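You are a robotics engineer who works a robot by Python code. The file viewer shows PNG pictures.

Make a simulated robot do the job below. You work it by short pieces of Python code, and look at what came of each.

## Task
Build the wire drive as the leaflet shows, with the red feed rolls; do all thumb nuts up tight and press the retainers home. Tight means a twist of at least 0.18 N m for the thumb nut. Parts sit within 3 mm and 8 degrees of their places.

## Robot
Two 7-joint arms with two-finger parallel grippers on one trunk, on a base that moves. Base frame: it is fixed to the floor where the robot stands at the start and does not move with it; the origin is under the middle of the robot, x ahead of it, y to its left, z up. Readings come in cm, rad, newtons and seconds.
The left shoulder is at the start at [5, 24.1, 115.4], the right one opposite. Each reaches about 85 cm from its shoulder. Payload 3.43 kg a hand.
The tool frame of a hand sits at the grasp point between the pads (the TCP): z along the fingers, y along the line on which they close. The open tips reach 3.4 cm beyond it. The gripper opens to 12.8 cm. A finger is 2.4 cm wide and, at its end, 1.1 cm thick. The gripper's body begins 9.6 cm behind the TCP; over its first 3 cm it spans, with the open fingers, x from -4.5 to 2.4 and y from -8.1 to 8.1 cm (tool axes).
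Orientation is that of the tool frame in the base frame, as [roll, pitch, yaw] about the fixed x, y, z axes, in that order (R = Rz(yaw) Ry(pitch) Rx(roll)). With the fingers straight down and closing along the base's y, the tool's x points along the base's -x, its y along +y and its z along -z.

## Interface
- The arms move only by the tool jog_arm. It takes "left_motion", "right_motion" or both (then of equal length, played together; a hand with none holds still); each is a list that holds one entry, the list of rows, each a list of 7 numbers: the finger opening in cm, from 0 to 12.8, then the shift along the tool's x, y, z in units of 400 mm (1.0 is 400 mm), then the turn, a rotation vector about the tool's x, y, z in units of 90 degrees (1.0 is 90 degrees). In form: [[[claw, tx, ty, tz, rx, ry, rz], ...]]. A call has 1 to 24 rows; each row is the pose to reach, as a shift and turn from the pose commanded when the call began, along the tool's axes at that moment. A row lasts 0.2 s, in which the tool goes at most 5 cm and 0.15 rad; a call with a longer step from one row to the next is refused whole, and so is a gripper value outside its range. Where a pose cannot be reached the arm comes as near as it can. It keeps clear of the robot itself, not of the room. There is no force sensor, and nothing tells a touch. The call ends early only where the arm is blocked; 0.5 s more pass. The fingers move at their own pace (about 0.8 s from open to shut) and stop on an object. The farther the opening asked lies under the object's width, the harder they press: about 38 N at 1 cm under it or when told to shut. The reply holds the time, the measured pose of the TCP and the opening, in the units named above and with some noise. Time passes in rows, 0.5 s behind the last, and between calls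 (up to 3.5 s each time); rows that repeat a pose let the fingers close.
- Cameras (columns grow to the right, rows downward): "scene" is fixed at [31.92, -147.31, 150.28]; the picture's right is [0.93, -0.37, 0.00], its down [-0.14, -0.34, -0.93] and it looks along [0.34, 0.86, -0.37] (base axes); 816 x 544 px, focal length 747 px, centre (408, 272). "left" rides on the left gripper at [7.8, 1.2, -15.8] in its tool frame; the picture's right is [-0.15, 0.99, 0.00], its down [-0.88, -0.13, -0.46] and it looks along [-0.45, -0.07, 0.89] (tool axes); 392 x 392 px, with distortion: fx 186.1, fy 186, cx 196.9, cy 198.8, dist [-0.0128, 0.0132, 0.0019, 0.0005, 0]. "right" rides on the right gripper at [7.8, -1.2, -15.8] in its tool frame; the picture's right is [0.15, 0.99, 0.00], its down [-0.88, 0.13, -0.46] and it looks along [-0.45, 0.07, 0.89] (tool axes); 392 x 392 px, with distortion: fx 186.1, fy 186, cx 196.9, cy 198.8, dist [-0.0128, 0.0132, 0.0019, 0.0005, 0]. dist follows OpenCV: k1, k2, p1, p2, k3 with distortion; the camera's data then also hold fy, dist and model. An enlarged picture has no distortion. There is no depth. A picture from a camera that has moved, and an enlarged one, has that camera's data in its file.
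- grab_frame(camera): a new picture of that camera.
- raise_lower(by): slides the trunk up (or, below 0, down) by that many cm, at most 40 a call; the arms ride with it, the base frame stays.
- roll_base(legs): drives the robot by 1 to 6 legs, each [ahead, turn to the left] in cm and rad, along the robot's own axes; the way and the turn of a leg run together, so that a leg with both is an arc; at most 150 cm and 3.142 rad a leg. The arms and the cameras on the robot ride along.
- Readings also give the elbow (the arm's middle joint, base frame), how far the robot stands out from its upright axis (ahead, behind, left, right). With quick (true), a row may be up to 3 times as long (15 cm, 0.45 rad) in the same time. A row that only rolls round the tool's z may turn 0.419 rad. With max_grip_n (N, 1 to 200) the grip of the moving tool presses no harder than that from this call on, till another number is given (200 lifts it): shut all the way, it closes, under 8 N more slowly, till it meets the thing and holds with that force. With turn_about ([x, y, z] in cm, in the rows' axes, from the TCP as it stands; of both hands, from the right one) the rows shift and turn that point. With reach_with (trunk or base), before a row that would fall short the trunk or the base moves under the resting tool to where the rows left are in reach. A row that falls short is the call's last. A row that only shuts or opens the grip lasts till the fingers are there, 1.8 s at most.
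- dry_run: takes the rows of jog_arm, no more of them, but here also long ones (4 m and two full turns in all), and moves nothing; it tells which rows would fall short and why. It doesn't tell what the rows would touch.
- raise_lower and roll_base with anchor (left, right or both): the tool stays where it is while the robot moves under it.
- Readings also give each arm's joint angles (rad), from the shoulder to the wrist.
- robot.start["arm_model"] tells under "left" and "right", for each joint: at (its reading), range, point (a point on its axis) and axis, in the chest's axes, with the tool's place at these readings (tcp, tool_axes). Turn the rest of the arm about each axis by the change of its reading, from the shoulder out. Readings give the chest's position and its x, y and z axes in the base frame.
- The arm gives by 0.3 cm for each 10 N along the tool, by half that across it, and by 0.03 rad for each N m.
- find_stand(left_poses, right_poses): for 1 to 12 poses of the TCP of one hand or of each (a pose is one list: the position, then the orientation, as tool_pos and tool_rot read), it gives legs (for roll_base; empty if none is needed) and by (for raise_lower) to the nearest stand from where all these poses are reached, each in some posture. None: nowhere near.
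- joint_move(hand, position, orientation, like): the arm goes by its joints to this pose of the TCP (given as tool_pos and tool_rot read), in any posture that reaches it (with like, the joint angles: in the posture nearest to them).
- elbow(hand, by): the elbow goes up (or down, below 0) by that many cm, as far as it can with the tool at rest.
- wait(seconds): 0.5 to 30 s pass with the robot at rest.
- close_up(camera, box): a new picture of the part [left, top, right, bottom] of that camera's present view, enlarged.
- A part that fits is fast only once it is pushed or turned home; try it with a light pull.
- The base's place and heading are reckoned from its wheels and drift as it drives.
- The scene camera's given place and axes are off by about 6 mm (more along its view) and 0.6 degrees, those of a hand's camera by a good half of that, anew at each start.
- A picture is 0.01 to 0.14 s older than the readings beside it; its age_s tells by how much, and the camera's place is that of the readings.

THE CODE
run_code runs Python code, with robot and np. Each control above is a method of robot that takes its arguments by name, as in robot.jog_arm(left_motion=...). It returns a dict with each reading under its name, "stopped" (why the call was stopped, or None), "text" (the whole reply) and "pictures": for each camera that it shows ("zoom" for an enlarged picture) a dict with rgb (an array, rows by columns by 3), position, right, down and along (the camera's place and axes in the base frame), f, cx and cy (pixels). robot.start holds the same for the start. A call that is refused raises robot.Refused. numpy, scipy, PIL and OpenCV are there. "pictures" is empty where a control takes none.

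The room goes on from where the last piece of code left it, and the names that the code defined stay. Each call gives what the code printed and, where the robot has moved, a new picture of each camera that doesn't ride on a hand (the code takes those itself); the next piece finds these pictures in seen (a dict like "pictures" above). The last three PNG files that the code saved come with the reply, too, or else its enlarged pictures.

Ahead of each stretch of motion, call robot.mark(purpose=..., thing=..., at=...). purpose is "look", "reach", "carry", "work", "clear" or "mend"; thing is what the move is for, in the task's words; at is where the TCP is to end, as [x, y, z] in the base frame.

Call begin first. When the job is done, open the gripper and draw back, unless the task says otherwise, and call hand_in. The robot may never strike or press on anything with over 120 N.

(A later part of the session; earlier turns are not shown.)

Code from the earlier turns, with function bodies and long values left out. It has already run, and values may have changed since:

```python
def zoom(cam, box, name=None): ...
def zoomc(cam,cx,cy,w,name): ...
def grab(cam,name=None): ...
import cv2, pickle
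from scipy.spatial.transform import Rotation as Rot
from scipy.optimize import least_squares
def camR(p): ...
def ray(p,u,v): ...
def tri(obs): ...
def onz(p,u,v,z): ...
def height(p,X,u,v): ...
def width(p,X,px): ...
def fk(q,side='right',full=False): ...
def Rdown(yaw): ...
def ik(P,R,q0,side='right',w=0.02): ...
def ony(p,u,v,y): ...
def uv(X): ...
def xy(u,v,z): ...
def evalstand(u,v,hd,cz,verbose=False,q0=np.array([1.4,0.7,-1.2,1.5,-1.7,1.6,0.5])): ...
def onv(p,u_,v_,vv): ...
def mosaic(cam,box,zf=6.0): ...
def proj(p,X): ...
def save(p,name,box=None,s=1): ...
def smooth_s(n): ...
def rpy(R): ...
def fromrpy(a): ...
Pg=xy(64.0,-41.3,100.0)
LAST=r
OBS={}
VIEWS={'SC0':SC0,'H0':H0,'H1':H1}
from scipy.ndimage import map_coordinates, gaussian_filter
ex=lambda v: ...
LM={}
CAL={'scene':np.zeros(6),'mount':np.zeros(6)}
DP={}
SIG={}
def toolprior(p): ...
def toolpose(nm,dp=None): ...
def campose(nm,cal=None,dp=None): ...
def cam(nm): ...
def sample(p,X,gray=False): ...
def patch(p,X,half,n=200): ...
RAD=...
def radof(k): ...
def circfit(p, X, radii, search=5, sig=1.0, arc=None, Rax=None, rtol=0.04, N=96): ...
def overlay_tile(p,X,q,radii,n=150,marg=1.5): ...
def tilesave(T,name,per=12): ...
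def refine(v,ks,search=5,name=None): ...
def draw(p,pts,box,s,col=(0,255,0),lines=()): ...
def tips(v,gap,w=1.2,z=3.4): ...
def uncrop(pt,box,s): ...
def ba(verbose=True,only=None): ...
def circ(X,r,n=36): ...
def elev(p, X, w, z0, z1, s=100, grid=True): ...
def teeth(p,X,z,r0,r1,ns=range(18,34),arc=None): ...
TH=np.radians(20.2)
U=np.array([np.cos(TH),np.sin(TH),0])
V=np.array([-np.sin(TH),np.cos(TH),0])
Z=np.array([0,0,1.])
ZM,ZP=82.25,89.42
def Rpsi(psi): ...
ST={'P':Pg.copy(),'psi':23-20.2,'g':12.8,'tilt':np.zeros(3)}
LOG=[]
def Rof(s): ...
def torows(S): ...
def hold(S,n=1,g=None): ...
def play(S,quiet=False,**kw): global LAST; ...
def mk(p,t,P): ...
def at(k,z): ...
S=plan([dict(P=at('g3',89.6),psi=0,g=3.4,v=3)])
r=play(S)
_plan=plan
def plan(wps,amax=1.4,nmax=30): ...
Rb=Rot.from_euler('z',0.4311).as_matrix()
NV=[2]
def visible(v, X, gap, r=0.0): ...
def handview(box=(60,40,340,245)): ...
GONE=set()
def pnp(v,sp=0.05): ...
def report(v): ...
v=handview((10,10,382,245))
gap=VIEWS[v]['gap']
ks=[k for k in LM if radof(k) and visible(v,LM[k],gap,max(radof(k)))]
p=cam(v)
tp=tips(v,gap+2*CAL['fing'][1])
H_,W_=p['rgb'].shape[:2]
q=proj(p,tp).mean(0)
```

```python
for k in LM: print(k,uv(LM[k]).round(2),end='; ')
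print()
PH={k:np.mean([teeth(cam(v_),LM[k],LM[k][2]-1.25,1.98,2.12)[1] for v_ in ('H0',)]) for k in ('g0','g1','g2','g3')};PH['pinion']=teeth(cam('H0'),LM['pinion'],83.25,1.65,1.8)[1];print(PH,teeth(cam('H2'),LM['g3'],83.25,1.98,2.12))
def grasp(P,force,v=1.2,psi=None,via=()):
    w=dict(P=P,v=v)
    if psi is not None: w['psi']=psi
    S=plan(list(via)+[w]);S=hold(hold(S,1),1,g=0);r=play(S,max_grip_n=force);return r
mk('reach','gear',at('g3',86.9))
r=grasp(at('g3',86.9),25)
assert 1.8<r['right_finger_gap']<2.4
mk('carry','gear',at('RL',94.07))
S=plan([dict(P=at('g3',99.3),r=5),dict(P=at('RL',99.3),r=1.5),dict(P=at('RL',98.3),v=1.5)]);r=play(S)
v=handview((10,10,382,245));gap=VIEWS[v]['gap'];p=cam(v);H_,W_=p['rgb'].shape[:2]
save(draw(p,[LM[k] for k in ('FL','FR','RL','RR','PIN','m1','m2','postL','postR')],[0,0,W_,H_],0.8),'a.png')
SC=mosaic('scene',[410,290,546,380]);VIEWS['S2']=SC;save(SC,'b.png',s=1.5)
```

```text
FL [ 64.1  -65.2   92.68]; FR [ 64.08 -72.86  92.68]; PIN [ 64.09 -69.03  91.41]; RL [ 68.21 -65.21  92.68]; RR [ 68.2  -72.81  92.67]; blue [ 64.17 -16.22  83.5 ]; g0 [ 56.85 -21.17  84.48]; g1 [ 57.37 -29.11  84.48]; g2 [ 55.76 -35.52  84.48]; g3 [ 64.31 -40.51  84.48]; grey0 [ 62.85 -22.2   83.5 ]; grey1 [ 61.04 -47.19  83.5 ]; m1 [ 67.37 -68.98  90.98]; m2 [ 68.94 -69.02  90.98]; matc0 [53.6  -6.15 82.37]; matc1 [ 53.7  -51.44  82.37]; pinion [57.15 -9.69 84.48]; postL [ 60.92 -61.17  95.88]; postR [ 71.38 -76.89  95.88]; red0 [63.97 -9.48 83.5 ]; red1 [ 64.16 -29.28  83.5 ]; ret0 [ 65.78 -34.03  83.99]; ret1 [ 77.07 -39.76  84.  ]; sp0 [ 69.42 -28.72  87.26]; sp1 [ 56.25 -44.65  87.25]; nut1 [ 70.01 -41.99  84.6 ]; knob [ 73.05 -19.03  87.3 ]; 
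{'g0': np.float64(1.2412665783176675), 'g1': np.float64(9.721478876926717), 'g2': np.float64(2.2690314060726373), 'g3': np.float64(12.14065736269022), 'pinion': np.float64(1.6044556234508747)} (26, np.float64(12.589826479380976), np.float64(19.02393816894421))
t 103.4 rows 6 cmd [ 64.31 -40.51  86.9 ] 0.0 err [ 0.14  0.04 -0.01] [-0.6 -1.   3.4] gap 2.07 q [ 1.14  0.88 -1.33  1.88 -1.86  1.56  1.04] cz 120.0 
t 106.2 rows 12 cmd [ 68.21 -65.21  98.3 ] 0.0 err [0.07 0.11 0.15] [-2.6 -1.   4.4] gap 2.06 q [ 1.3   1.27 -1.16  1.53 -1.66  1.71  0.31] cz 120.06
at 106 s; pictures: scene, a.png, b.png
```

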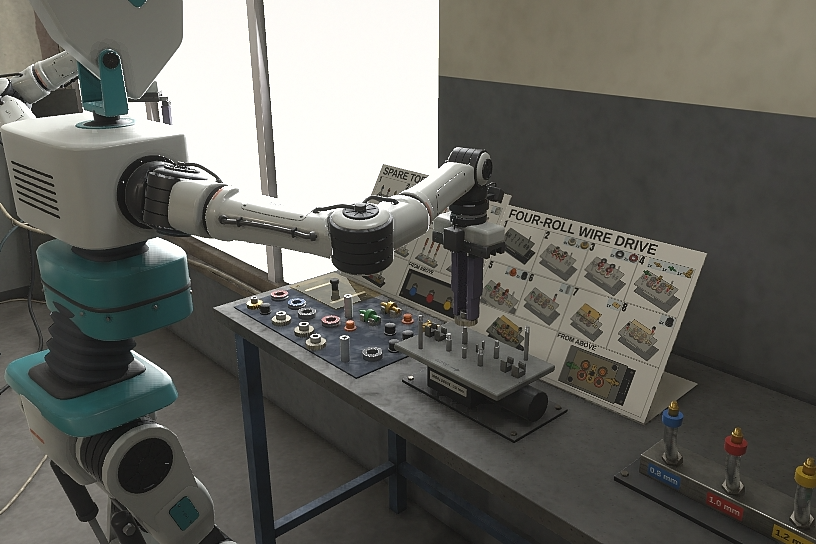

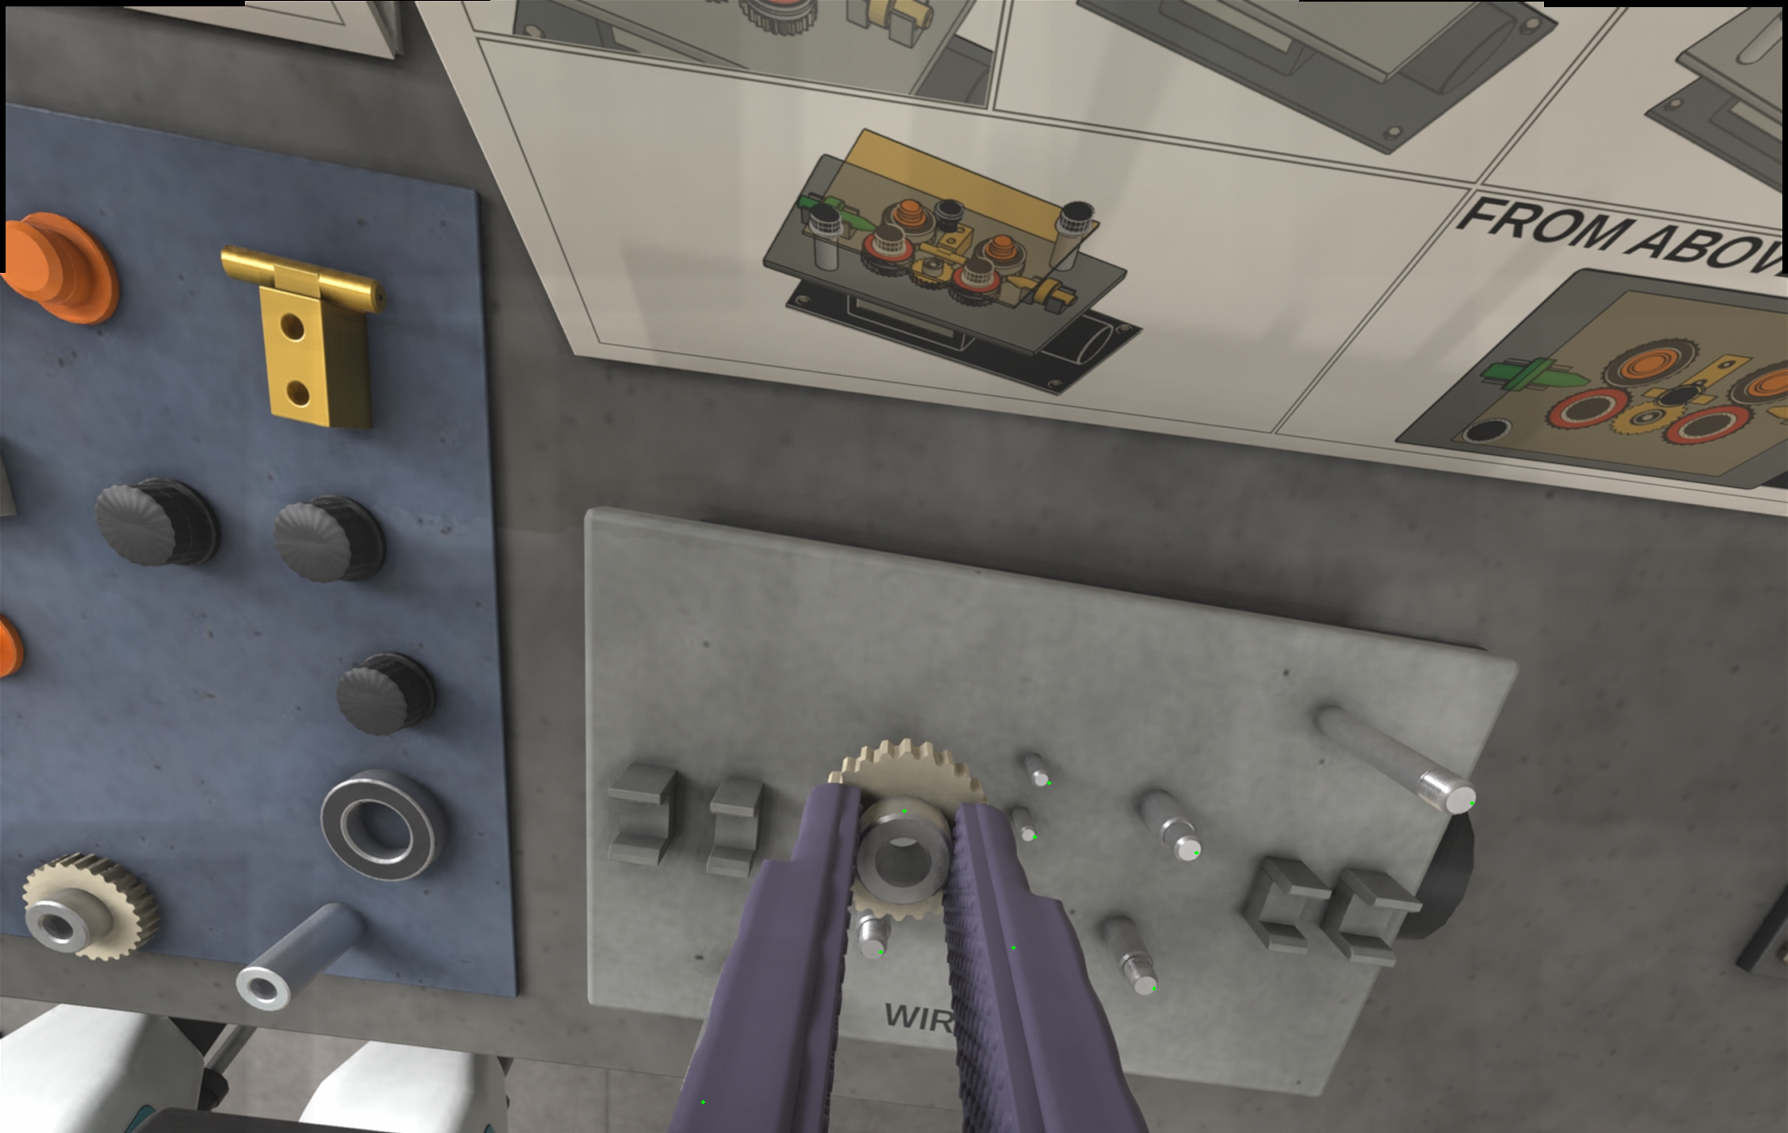

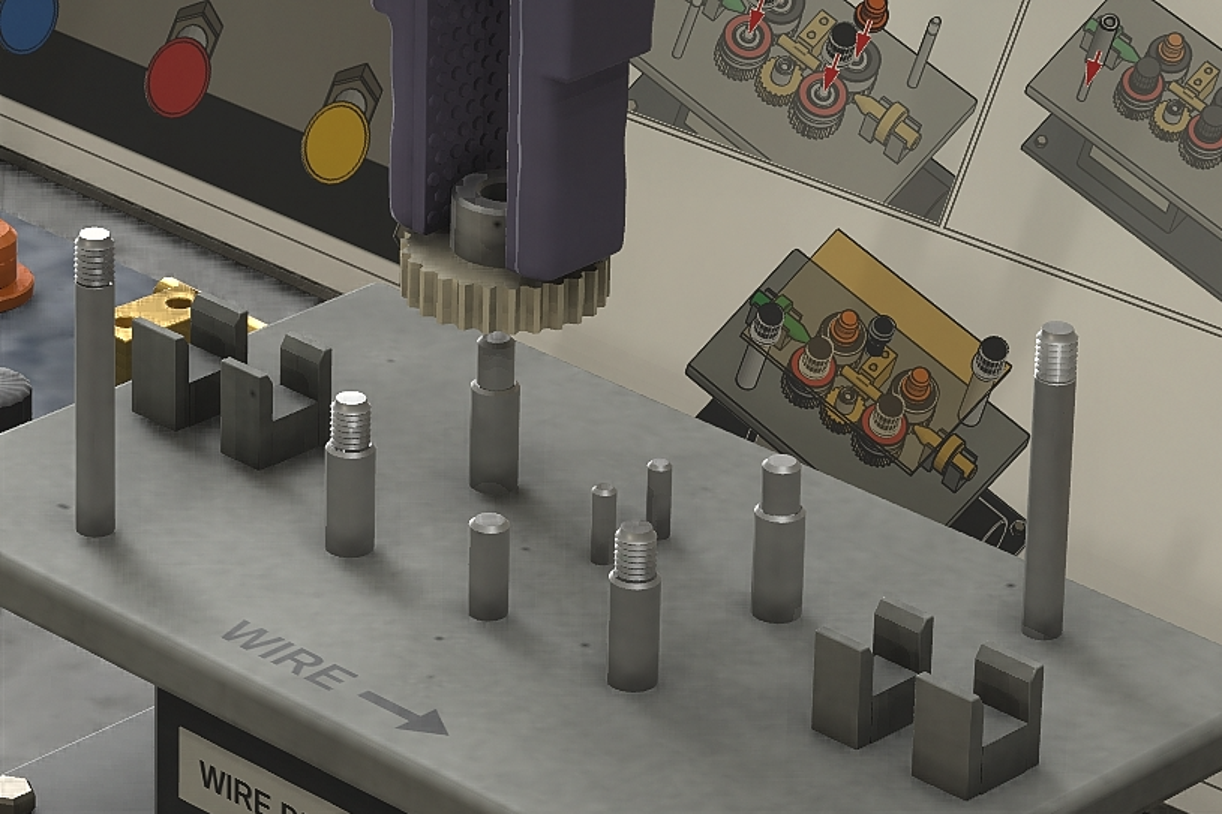

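```python
GONE.add('g3')
def coarse(v,ks,search=16):
    # common image shift of all landmarks, then a pose update
    p=cam(v);best=None;G=[]
    g=p['rgb'].astype(np.float32);gx=gaussian_filter(g,(1.2,1.2,0),order=(0,1,0));gy=gaussian_filter(g,(1.2,1.2,0),order=(1,0,0))
    Q=[];Nn=[]
    for k in ks:
        for r in radof(k):
            q=proj(p,circ(LM[k],r,32));t=np.diff(q,axis=0);n=np.c_[t[:,1],-t[:,0]];Nn.append(n/np.linalg.norm(n,axis=1)[:,None]);Q.append((q[1:]+q[:-1])/2)
    Q=np.vstack(Q);Nn=np.vstack(Nn);H,W=g.shape[:2]
    for a in range(-search,search+1):
        for b in range(-search,search+1):
            x=np.clip(np.round(Q[:,0]+a).astype(int),0,W-1);y=np.clip(np.round(Q[:,1]+b).astype(int),0,H-1)
            s=np.sqrt(np.linalg.norm(gx[y,x]*Nn[:,:1]+gy[y,x]*Nn[:,1:],axis=1)+.5).mean()
            if best is None or s>best[0]: best=(s,a,b)
    X=np.mean([LM[k] for k in ks],0);d=onz(p,*(proj(p,X)+best[1:]),X[2])-X
    DP[v]=DP.get(v,np.zeros(6))+np.r_[-d,0,0,0];return best
ks=['FL','FR','RR','m1','m2','postR','grey1','sp1','g2']
print(coarse(v,ks));T,o=refine(v,ks,search=5,name='b.png');print(o);ba();report(v)
for k in ('FL','FR','PIN','RL','RR','m1','m2','postL','postR','g3'): print(k,uv(LM[k]).round(2),end='; ')
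def inhand(v,zt,radii,search=14,arc=None,x0=(0,0)):
    P,R=toolpose(v);p=cam(v);X=P+R@np.array([x0[0],x0[1],zt]);q,rs,sc=circfit(p,X,radii,search,arc=arc)
    o,d=ray(p,*q);o=R.T@(o-P);d=R.T@d;Y=o+d*(zt-o[2])/d[2]
    return Y,overlay_tile(p,X,q,rs,400),rs
Y,t,rs=inhand(v,86.9-84.48,RAD['g']);print('\nin hand',Y,rs);save(t,'a.png')
```

```text
(np.float64(4.501963323491586), -9, -3)
{'FL': [0.3], 'FR': [0.3], 'RR': [0.28], 'm1': [0.17], 'm2': [0.17], 'postR': [0.3], 'grey1': [1.93, 1.24], 'sp1': [0.9, 0.44], 'g2': [1.01, 0.61]}
SC0 rms 0.34 {} 
H0 rms 0.54 {'RR': (-1.7, 0.8)} [-0.007  0.021 -0.078  0.346  0.456 -1.398]
H1 rms 0.34 {} [ 0.052  0.05  -0.002  0.759 -0.118 -0.011]
H2 rms 0.24 {} [-0.049 -0.007  0.031  0.061  0.28   0.852]
H3 rms 0.41 {} [ 0.005 -0.085  0.027 -0.38   0.345  0.771]
  finger H1 [ 0.4 -0.3]
  finger H1 [-0.1 -1.9]
  finger H1 [-0.7  0.1]
  finger H1 [0.1 1. ]
  finger S1 [-0.2 -1.1]
  finger S1 [-1.4  0.2]
scene [-0.032 -0.14  -0.141  0.012  0.003 -0.002] 
mount [-0.018 -0.057  0.479] [-1.091  0.316 -1.139] sd [0.031 0.022 0.049] [0.974 0.874 1.267] fing [1.2   0.098]
H3 true-cmd [ 0.012 -0.026  0.102] rot [-2.8 -0.6  3.7]
FL [ 64.12 -65.07  92.69]; FR [ 64.11 -72.7   92.69]; PIN [ 64.12 -68.89  91.42]; RL [ 68.21 -65.08  92.68]; RR [ 68.21 -72.67  92.68]; m1 [ 67.36 -68.86  91.  ]; m2 [ 68.96 -68.88  91.  ]; postL [ 60.95 -61.08  95.87]; postR [ 71.37 -76.7   95.87]; g3 [ 64.3  -40.49  84.53]; 
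in hand [-0.002 -0.005  2.42 ] [1.003 0.602]
at 106 s; pictures: b.png, a.png
```

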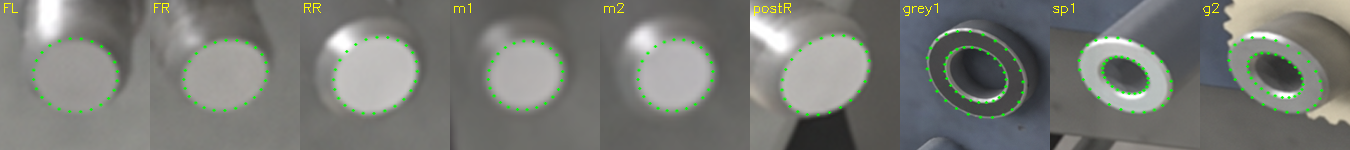

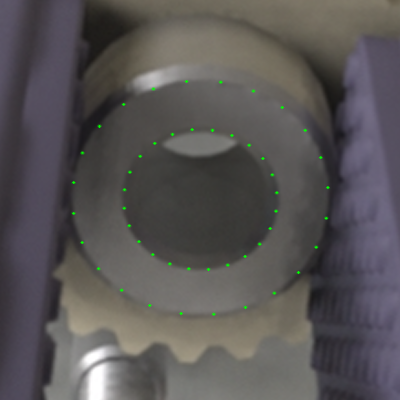

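```python
def toolcirc(v,Y,dz,r,n=48):
    P,R=toolpose(v);a=np.linspace(0,2*np.pi,n+1);return P+(np.array(Y)+np.c_[r*np.cos(a),r*np.sin(a),0*a+dz])@R.T
def gearpts(X,ph,n=26,r=2.1):
    a=np.radians(ph+np.arange(n)*360/n);return X+r*np.c_[np.cos(a),np.sin(a),0*a]
p=cam('S2');P,R=toolpose(v);Xh=P+R@Y;q=proj(p,Xh)
im=draw(p,list(gearpts(Xh-1.25*Z,12.4))+list(gearpts(Xh-2.25*Z,12.4))+list(circ(LM['RL'],.3,12))+list(circ(at('RL',ZP),.5,12)),[q[0]-100,q[1]-40,q[0]+100,q[1]+220],5,lines=[toolcirc(v,Y,0,1.02),toolcirc(v,Y,1.25,1.1)])
save(im,'a.png')
```

```text
at 106 s; pictures: a.png
```

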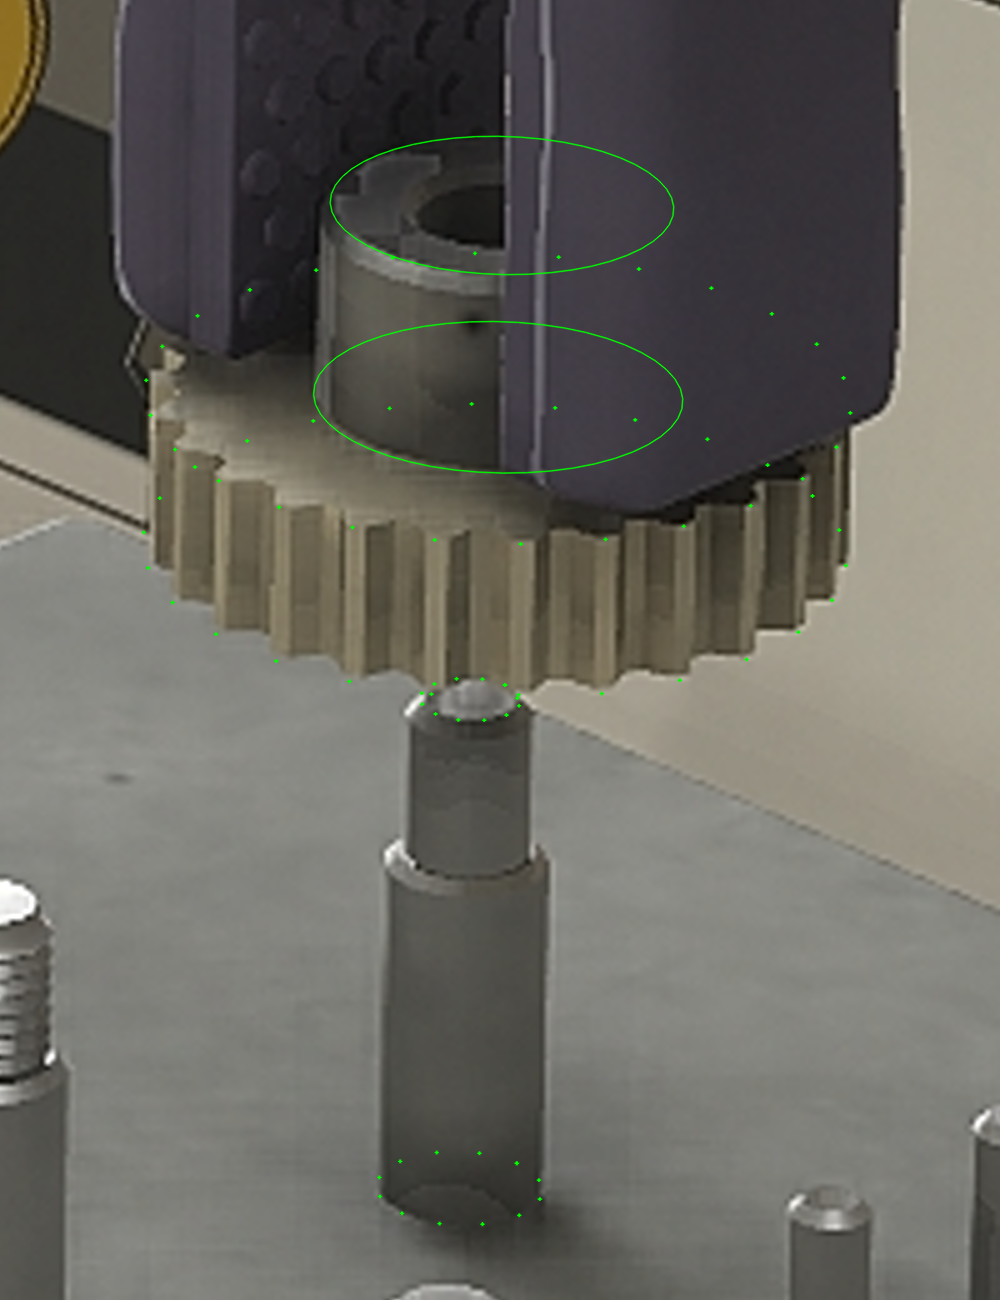

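```python
def corr(v,Ytool,target):
    # commanded TCP position that puts the tool point Ytool at target
    P,R=toolpose(v);return VIEWS[v]['cmd']['P']+(np.array(target)-(P+R@np.array(Ytool)))
Pc=corr(v,Y+[0,0,2.25],at('RL',ZP));print(uv(Pc))
def lower(Pc,dz1=0.5,v=0.9,psi=None,**kw):
    w0=dict(P=np.r_[Pc[:2],ST['P'][2]-dz1],v=v,r=0.2)
    if psi is not None: w0['psi']=psi
    S=plan([w0,dict(P=Pc,v=v)],amax=0.7);return play(S,**kw)
r=lower(Pc)
def sceneview(box=(410,290,546,380)):
    n='S%d'%NV[0];NV[0]+=1;VIEWS[n]=mosaic('scene',list(box));return n
s=sceneview();save(VIEWS[s],'a.png',s=1.5)
```

```text
[ 68.199 -65.044  93.988]
t 107.9 rows 7 cmd [ 68.2  -65.04  93.99] 0.0 err [ 0.09 -0.08  0.1 ] [-0.6 -1.   3.4] gap 2.06 q [ 1.21  1.27 -1.19  1.54 -1.68  1.6   0.32] cz 120.06
at 108 s; pictures: scene, a.png
```

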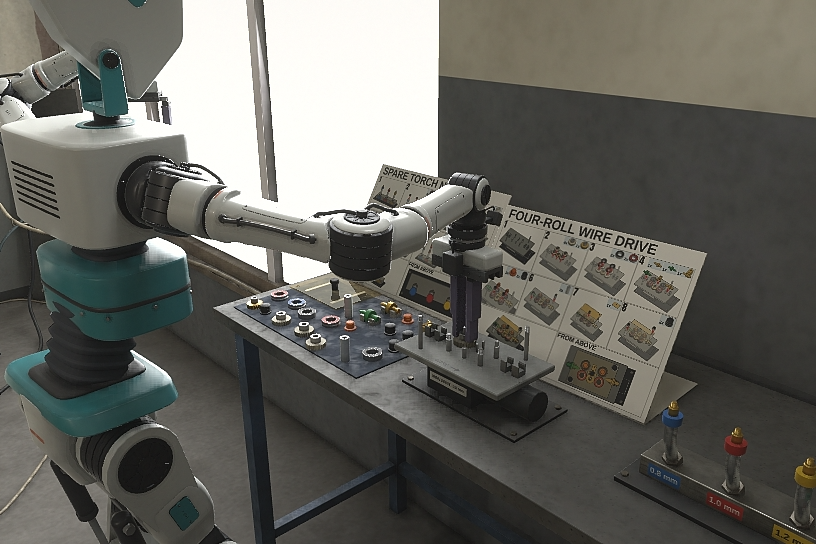

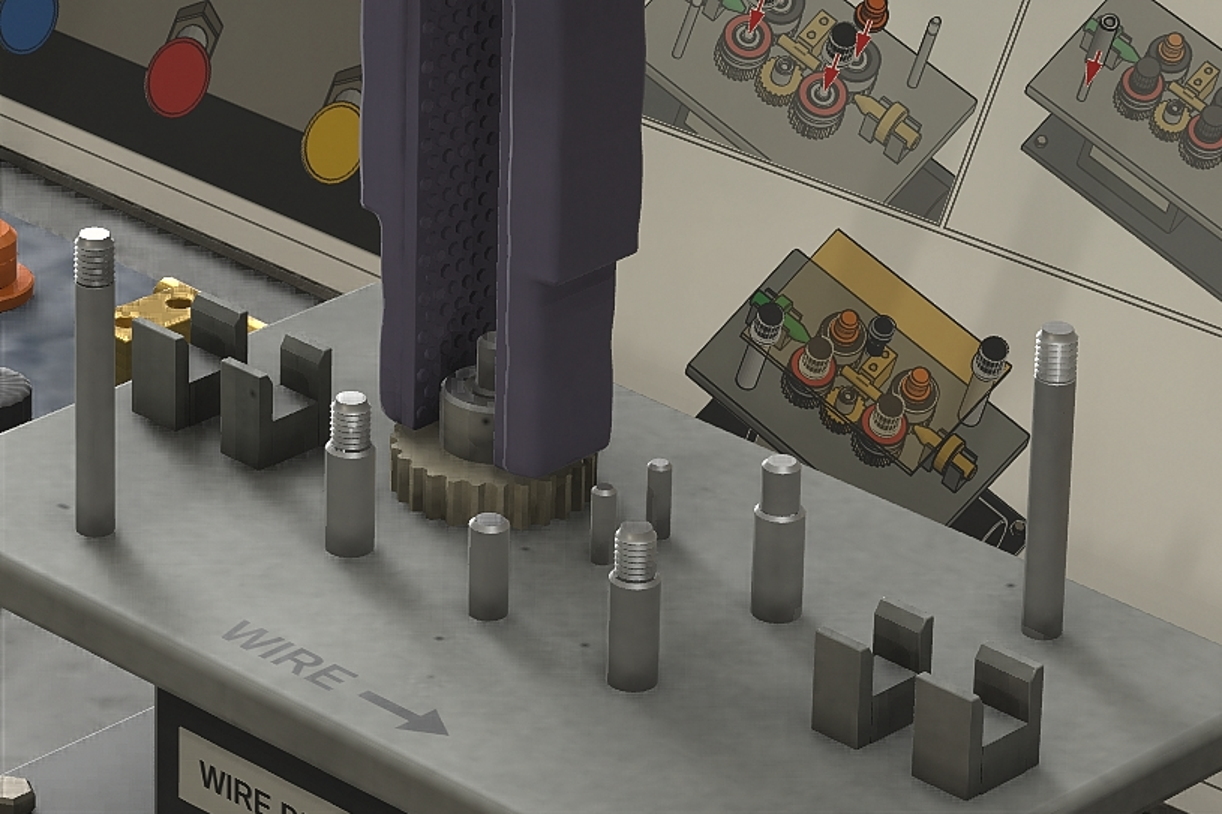

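```python
us=lambda a,s:(np.array(a,float)+.5)/s-.5
more={'nut0':dict(H1=(197,767),H0=(1797,385),SC0=(210,208)),'nut1':dict(H2=(862,481),H3=(135,526),H1=(955,546),H0=(1114,528),SC0=(959,329)),'nut2':dict(H2=(1068,497),H3=(311,543),H1=(1103,568),H0=(1001,513),SC0=(1066,374)),
'nut3':dict(H2=(1057,683),H3=(371,698),H1=(1095,705),H0=(994,411),SC0=(985,428)),'h1':dict(H2=(1190,227),H3=(292,326),H1=(1183,382),H0=(965,622)),'h2':dict(H2=(1158,313),H3=(297,392),H1=(1163,438),H0=(974,594)),
'gtip':dict(H2=(421,374),H1=(642,456),H0=(1333,584),SC0=(779,246)),'btip':dict(H2=(402,42),H1=(654,235),H0=(1296,687),SC0=(905,201)),'knob':dict(H1=(118,201),SC0=(628,58))}
sc={'H0':1,'H1':.75,'H2':.7,'H3':.8,'SC0':1}
for k,o in more.items():
    X,e=tri([(cam(n),*us(a,sc[n])) for n,a in o.items()]);LM[k]=X;print(k,uv(X).round(2),e.round(2))
def topview(v,u0,u1,v0,v1,z,s=60,step=1.0):
    p=cam(v) if isinstance(v,str) else v
    a=np.arange(u1,u0,-1/s);b=np.arange(v1,v0,-1/s);im=sample(p,a[:,None,None]*U+b[None,:,None]*V+z*Z).copy()
    if step:
        for x in np.arange(np.ceil(u0/step)*step,u1,step):
            y_=int(round((u1-x)*s));cv2.putText(im,'%g'%x,(2,y_-2),0,.4,(0,255,0),1)
            for y in np.arange(np.ceil(v0/step)*step,v1,step): cv2.drawMarker(im,(int(round((v1-y)*s)),y_),(0,255,0),0,5,1)
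        for y in np.arange(np.ceil(v0/step)*step,v1,step): cv2.putText(im,'%g'%y,(int(round((v1-y)*s))-12,12),0,.4,(0,255,0),1)
    return im
save(np.vstack([topview('H3',63,69,-82,-56,z,70) for z in (ZP,91.7)]),'a.png')
save(np.hstack([topview('H1',67,80,-38,-28,LM['gtip'][2],70),topview('H2',67,80,-38,-28,LM['gtip'][2],70)]),'b.png')
```

```text
nut0 [ 57.14 -14.44  84.2 ] [0.09 0.06 0.1 ]
nut1 [ 70.5  -41.36  84.2 ] [0.02 0.03 0.06 0.17 0.1 ]
nut2 [ 70.86 -46.54  84.19] [0.08 0.02 0.02 0.12 0.09]
nut3 [ 66.16 -47.76  84.13] [0.02 0.06 0.06 0.16 0.12]
h1 [ 76.53 -47.17  84.7 ] [0.01 0.03 0.03 0.05]
h2 [ 74.94 -47.06  84.7 ] [0.02 0.02 0.04 0.05]
gtip [ 71.18 -30.51  83.71] [0.02 0.02 0.06 0.03]
btip [ 77.19 -30.48  83.73] [0.03 0.01 0.05 0.02]
knob [ 74.71 -16.74  86.21] [0.01 0.01]
at 108 s; pictures: a.png, b.png
```

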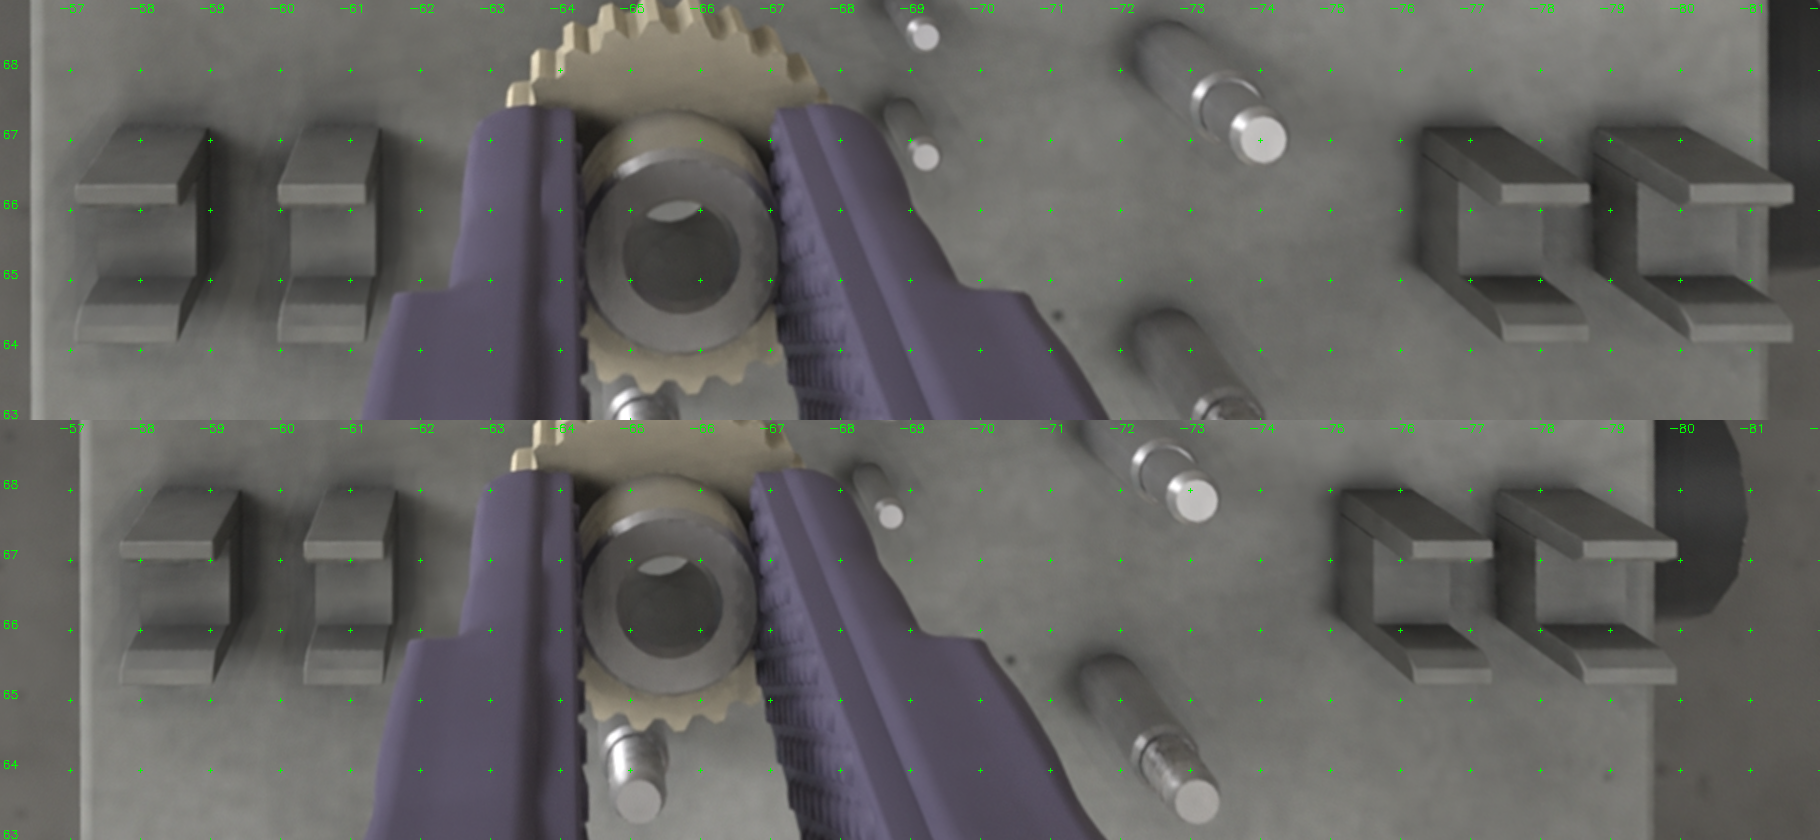

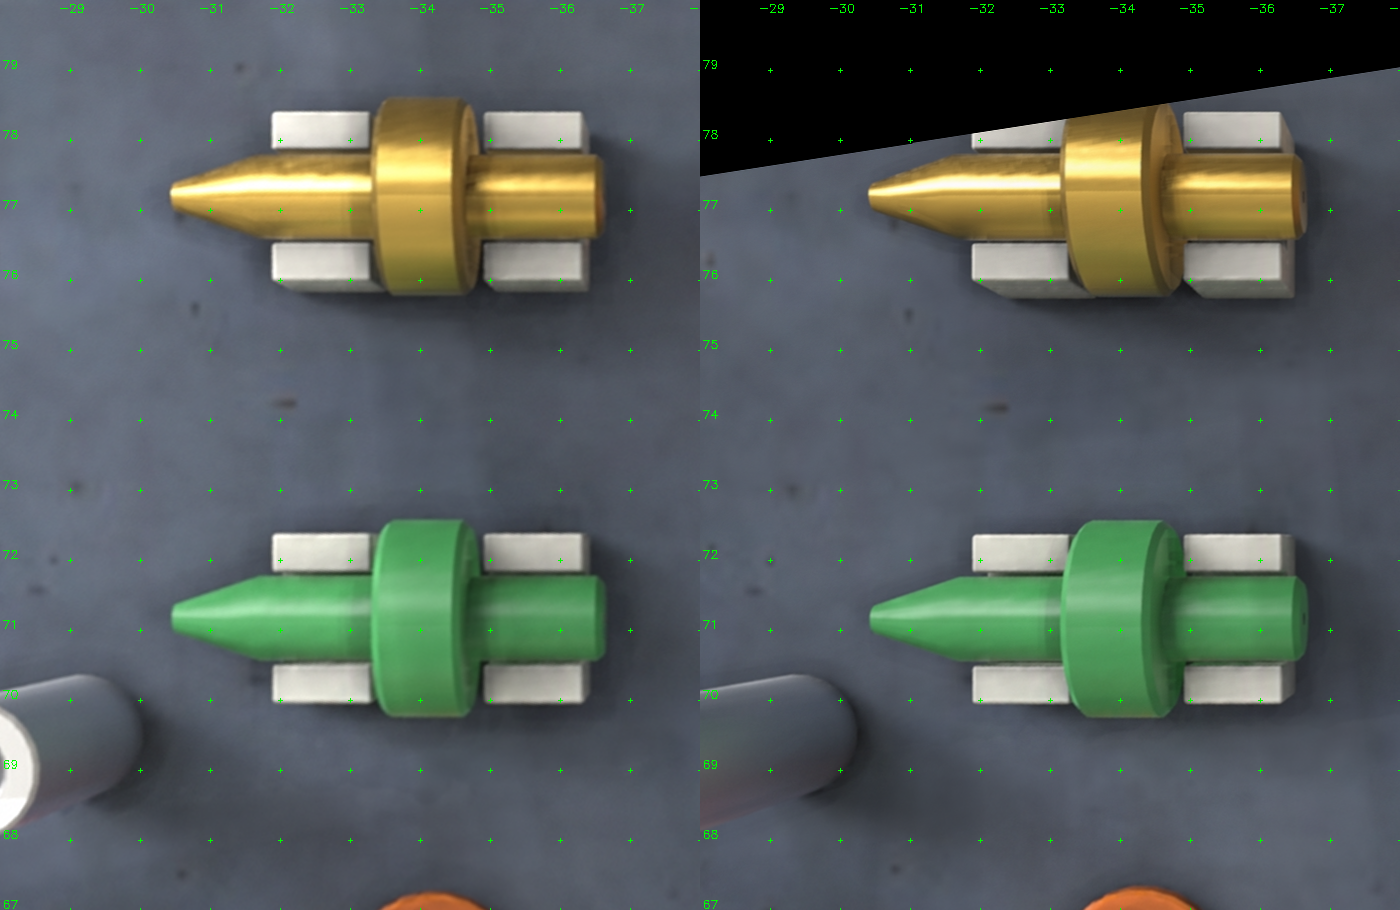

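```python
LM['green']=xy(71.18,-34.08,83.72);LM['brass']=xy(77.19,-34.06,83.72);LM['mid']=(LM['h1']+LM['h2'])/2
OB={k:(LM[k],r,LM[k][2]+dz) for k,r,dz in [('g0',2.1,0),('g1',2.1,0),('g2',2.1,0),('pinion',1.8,0),('red0',2,0),('red1',2,0),('blue',2,0),('grey0',2,0),('grey1',2,0),('sp0',.9,0),('sp1',.9,0),('ret0',1.3,0),('ret1',1.3,0),
 ('nut0',1.3,0),('nut1',1.3,0),('nut2',1.3,0),('nut3',1.3,0),('green',2.5,1.4),('brass',2.5,1.4),('mid',2.2,0),('knob',1.1,0),('postL',.4,0),('postR',.4,0),('FL',.5,0),('FR',.5,0),('RL',1.1,0),('RR',.5,0),('PIN',.4,0),('m1',.25,0),('m2',.25,0)]}
for i,vv in enumerate((-58.3,-60.9,-76.9,-79.4)):
    for j,uu in enumerate((65.6,66.7)): OB['fork%d%d'%(i,j)]=(xy(uu,vv,0),.7,91.45)
for i,vv in enumerate((-59,-62,-65)):
    for j,uu in enumerate(np.arange(60,73,2.)): OB['plate%d%d'%(i,j)]=(xy(uu,vv,0),2.5,ZP-0.3)
def check(S,held=None,ignore=(),lim=0.6,gap=None):
    # held=(radius, bottom below TCP). prints smallest clearances
    S=np.vstack([np.r_[ST['P'],ST['psi'],ST['g'],ST['tilt']],S]);t=np.arange(len(S));tt=np.arange(0,len(S)-.99,0.1)
    D=np.array([np.interp(tt,t,S[:,j]) for j in range(S.shape[1])]).T;out={}
    for s in D:
        R=Rpsi(s[3]);g=max(s[4],gap or 0)
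        for k,(X,r,zt) in OB.items():
            if k in GONE or k in ignore: continue
            d=R.T@(np.r_[X[:2],s[2]]-s[:3]);c=[]
            for th,zb in ((1.15,s[2]-3.4),(1.8,s[2]+1.2)):
                h=np.hypot(max(abs(d[0])-1.2,0),max(abs(abs(d[1])-(g+th)/2)-th/2,0))-r;c.append(max(h,zb-zt))
            if held: c.append(max(np.hypot(d[0],d[1])-held[0]-r,s[2]-held[1]-zt))
            out[k]=min(out.get(k,99),min(c))
    o={k:round(float(a),2) for k,a in sorted(out.items(),key=lambda a:a[1]) if a<lim and not k.startswith('plate')}
    pm=min(a for k,a in out.items() if k.startswith('plate'));print('  clearance',o,'plate',round(pm,2));return min(out.values())
def fetch(k,thing,zg,gopen,gnext,force,zup=98.0,psi=0,zover=None,ignore=(),vfin=1.2,Pg=None,lim=0.15):
    # let go of what is placed, rise, travel, come down on part k and grip it
    P0=ST['P'].copy();Pg=at(k,zg) if Pg is None else Pg
    mk('clear',HELD[0],np.r_[P0[:2],zup])
    S=plan([dict(P=P0+[0,0,1.5],v=1.5,g=gopen,r=0),],amax=9)
    play(hold(None,1,g=gopen),quiet=True)
    mk('reach',thing,Pg)
    S=plan([dict(P=np.r_[P0[:2],zup],r=2.0,v=3),dict(P=np.r_[Pg[:2],zover or zg+6.5],psi=psi,g=gnext,r=3),dict(P=Pg+[0,0,2.0],v=3,r=0),dict(P=Pg,v=vfin)])
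    assert check(S,ignore=(k,)+tuple(ignore))>lim
    S=hold(hold(S,1),1,g=0);r=play(S,max_grip_n=force);GONE.add(k);HELD[0]=thing;return r
HELD=['gear']
def carry(tgt,thing,zc,zh,psi,held,gap,via=(),ignore=(),zl=None,Pt=None,bias=np.zeros(3),lim=0.3):
    P0=ST['P'].copy();Pt=(at(tgt,zh) if Pt is None else np.r_[Pt[:2],zh])+bias
    mk('carry',thing,Pt)
    S=plan([dict(P=P0+[0,0,1.2],v=1.5,r=0),dict(P=np.r_[P0[:2],zl or zc],r=4)]+[dict(P=xy(a,b,zc),r=4) for a,b in via]+[dict(P=np.r_[Pt[:2],zc],psi=psi,r=1.5),dict(P=Pt,v=1.5)])
    assert check(S,held,ignore,gap=gap)>lim
    return play(S)
def meshpsi(phA,nA,A,B,phB,nB):
    a=np.degrees(np.arctan2(*(LM[B]-LM[A])[[1,0]]));fA=(a-phA)/(360/nA);pB=360/nB
    want=(a+180)-(0.5-fA)*pB;return (want-phB+pB/2)%pB-pB/2
PH['RL']=12.4;dps=meshpsi(PH['RL'],26,'RL','FL',2.4,26);print(dps)
r=fetch('g2','gear',86.9,3.2,3.3,25,ignore=('RL',))
assert 1.8<r['right_finger_gap']<2.4
BIAS=0.03*V-0.1*Z
r=carry('FL','gear',99.6,98.4,dps,(2.1,4.65),2.1,via=[(66,-59)],bias=BIAS)
def atplate(ks=None,box=(120,100,330,230),search=14,extra=()):
    v=handview(box);gap=VIEWS[v]['gap']
    ks=ks or [k for k in PLATEK if visible(v,LM[k],gap,max(radof(k))) and k not in extra];print(coarse(v,ks,search),ks)
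    T,o=refine(v,ks,search=3);return v,T
PLATEK=['FL','FR','RL','RR','PIN','m1','m2','postL','postR']
v,T=atplate(extra=('FL',));ba(only=[v]);report(v)
Y,t,rs=inhand(v,86.9-84.5,RAD['g']);print('in hand',Y,rs);tilesave(T+[cv2.resize(t,(150,150))],'b.png');save(VIEWS[v],'a.png')
```

```text
4.602454820211857
  clearance {} plate 1.47
t 113.0 rows 16 cmd [ 55.79 -35.53  86.9 ] 0.0 err [ 0.16  0.03 -0.02] [-1.6 -0.   1.4] gap 2.13 q [ 1.12  0.84 -1.4   2.16 -1.91  1.6   1.37] cz 119.82 
  clearance {} plate 4.53
t 116.2 rows 14 cmd [ 64.12 -65.04  98.3 ] 4.6 err [-0.06 -0.01  0.19] [-0.9  5.9  0.1] gap 2.13 q [ 1.22  1.4  -1.12  1.71 -1.61  1.69  0.29] cz 120.24 
(np.float64(5.422715736348276), -1, 1) ['FR', 'RL', 'RR', 'PIN', 'm1', 'm2']
H5 rms 0.29 {} [ 0.012 -0.009 -0.036  0.08   0.022  0.056]
scene [-0.036 -0.034 -0.154  0.012  0.003 -0.002] 
mount [-0.024 -0.05   0.5  ] [-1.191  0.12  -1.083] sd [0.029 0.021 0.043] [0.968 0.828 1.151] fing [1.199 0.091]
H5 true-cmd [-0.022 -0.018  0.059] rot [-0.9  5.9 -0.2]
in hand [-0.107 -0.001  2.4  ] [1.015 0.595]
at 116 s; pictures: scene, b.png, a.png
```

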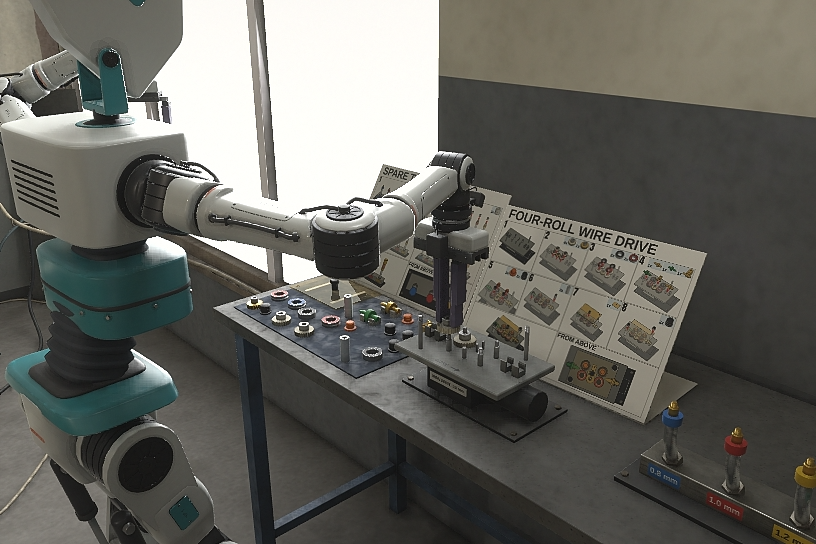

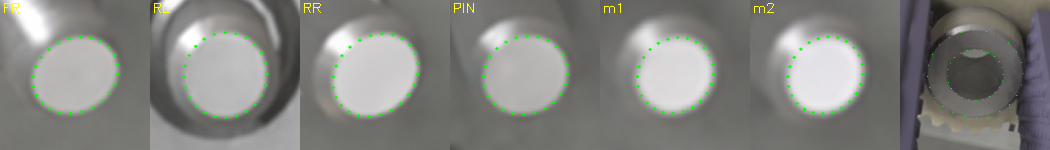

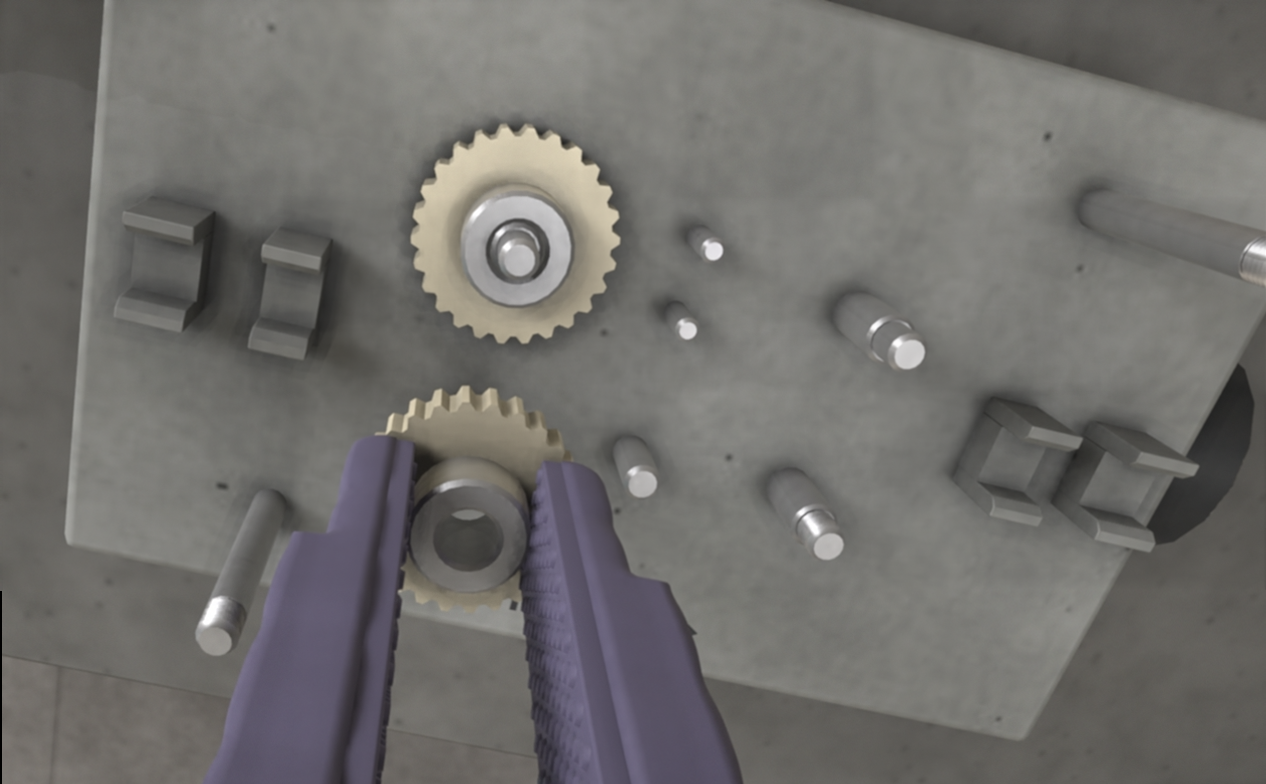

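```python
def heldphase(v,Y,n,r):
    P,R=toolpose(v);X=P+R@(Y+[0,0,1.25]);a0=np.degrees(TH)+VIEWS[v]['cmd']['psi']
    return teeth(cam(v),X,X[2],r-.13,r-.01,ns=[n],arc=(a0-42,a0+42))
def platephase(v,k,n,r,arc=None): return teeth(cam(v),LM[k],ZP+1.0,r-.13,r-.01,ns=[n],arc=arc)
a=platephase(v,'RL',26,2.1);b=heldphase(v,Y,26,2.1);d=meshpsi(a[1],26,'RL','FL',b[1],26);print(a,b,d)
assert abs(d)<2
Pc=corr(v,Y+[0,0,2.25],at('FL',ZP));print(uv(Pc));PH['FL']=b[1]
r=lower(Pc);s=sceneview();save(VIEWS[s],'a.png',box=(150,100,650,450),s=2)
```

```text
(26, np.float64(12.284201565713659), np.float64(27.729027743083673)) (26, np.float64(9.345672068488769), np.float64(2.468720938515133)) -1.6664505912574334
[ 64.271 -65.021  94.011]
t 117.9 rows 7 cmd [ 64.27 -65.02  94.01] 4.6 err [-0.02  0.01  0.16] [-0.7  4.   0.1] gap 2.13 q [ 1.14  1.4  -1.16  1.7  -1.64  1.57  0.29] cz 120.24
at 118 s; pictures: scene, a.png
```

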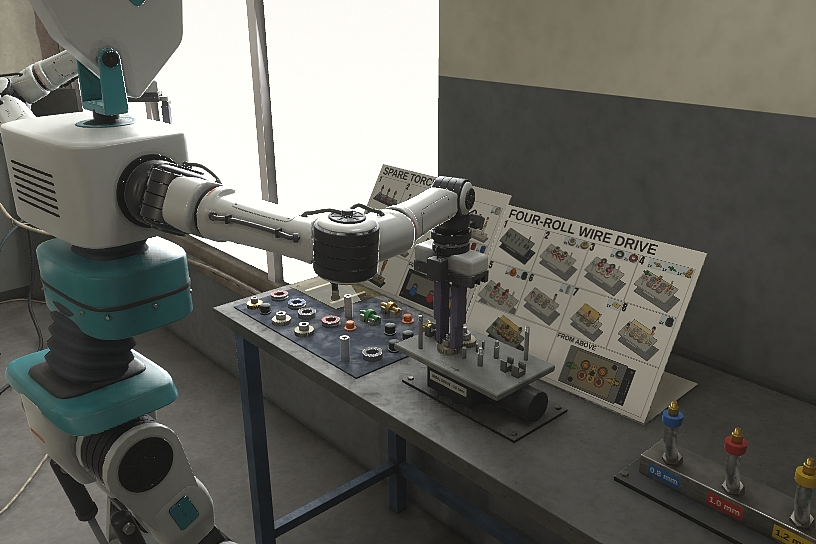

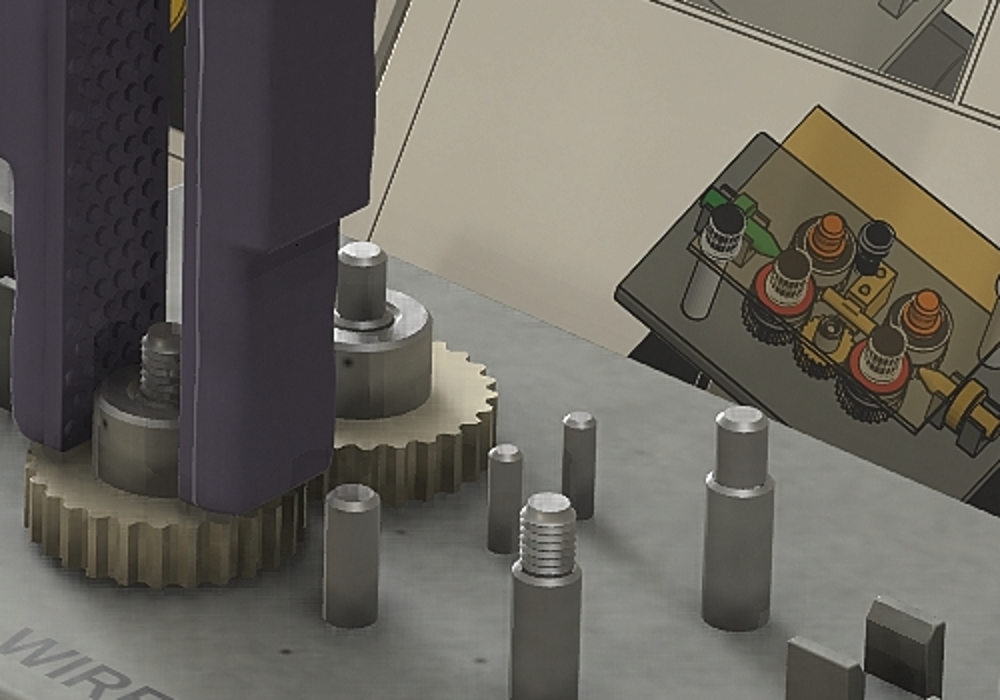

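```python
OB['FL']=(LM['FL'],1.1,92.7);PH['FL']=7.0
dps=meshpsi(PH['FL'],26,'FL','PIN',1.75,22);print(dps)
r=fetch('pinion','pinion',86.9,3.1,2.7,25,ignore=('FL',),zover=93.0)
assert 1.25<r['right_finger_gap']<1.8
r=carry('PIN','pinion',99.3,97.2,dps,(1.8,4.65),1.5,via=[(66,-59)],bias=BIAS,zl=95)
v,T=atplate(extra=('PIN',),box=(90,100,330,230));ba(only=[v]);report(v)
Y,t,rs=inhand(v,86.9-84.5,RAD['pinion']);print('in hand',Y,rs);tilesave(T+[cv2.resize(t,(150,150))],'b.png');save(VIEWS[v],'a.png')
print(platephase(v,'FL',26,2.1,arc=(-40,110)),heldphase(v,Y,22,1.8))
```

```text
-7.1061776352703045
  clearance {} plate 1.49
t 124.0 rows 21 cmd [57.14 -9.83 86.9 ] 0.0 err [0.1  0.01 0.04] [3.6 1.  4.4] gap 1.55 q [ 1.28 -0.01 -1.54  1.51 -1.87  1.58  1.58] cz 119.69 
  clearance {} plate 3.33
t 128.4 rows 20 cmd [ 64.11 -68.83  97.1 ] -7.1 err [ 0.06 -0.22  0.12] [-6.7 -0.2  2.5] gap 1.55 q [ 1.32  1.44 -1.25  1.62 -1.61  1.64  0.37] cz 119.7 
(np.float64(4.711232244648669), -6, -5) ['FL', 'FR', 'RL', 'RR', 'm1', 'm2', 'postL', 'postR']
H7 rms 0.18 {} [-0.027 -0.08   0.013 -0.103 -0.119 -0.284]
scene [ 0.131  0.097 -0.201  0.012  0.003 -0.001] 
mount [-0.042 -0.052  0.525] [-0.953  0.437 -1.846] sd [0.027 0.021 0.042] [0.936 0.8   1.085] fing [1.196 0.082]
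H7 true-cmd [-0.025 -0.177  0.073] rot [-6.7  0.5  1.9]
in hand [-0.098 -0.016  2.4  ] [0.727 0.487]
(26, np.float64(6.437132883539852), np.float64(8.288376549531666)) (22, np.float64(10.820003050055753), np.float64(2.8946837356674116))
at 128 s; pictures: scene, b.png, a.png
```

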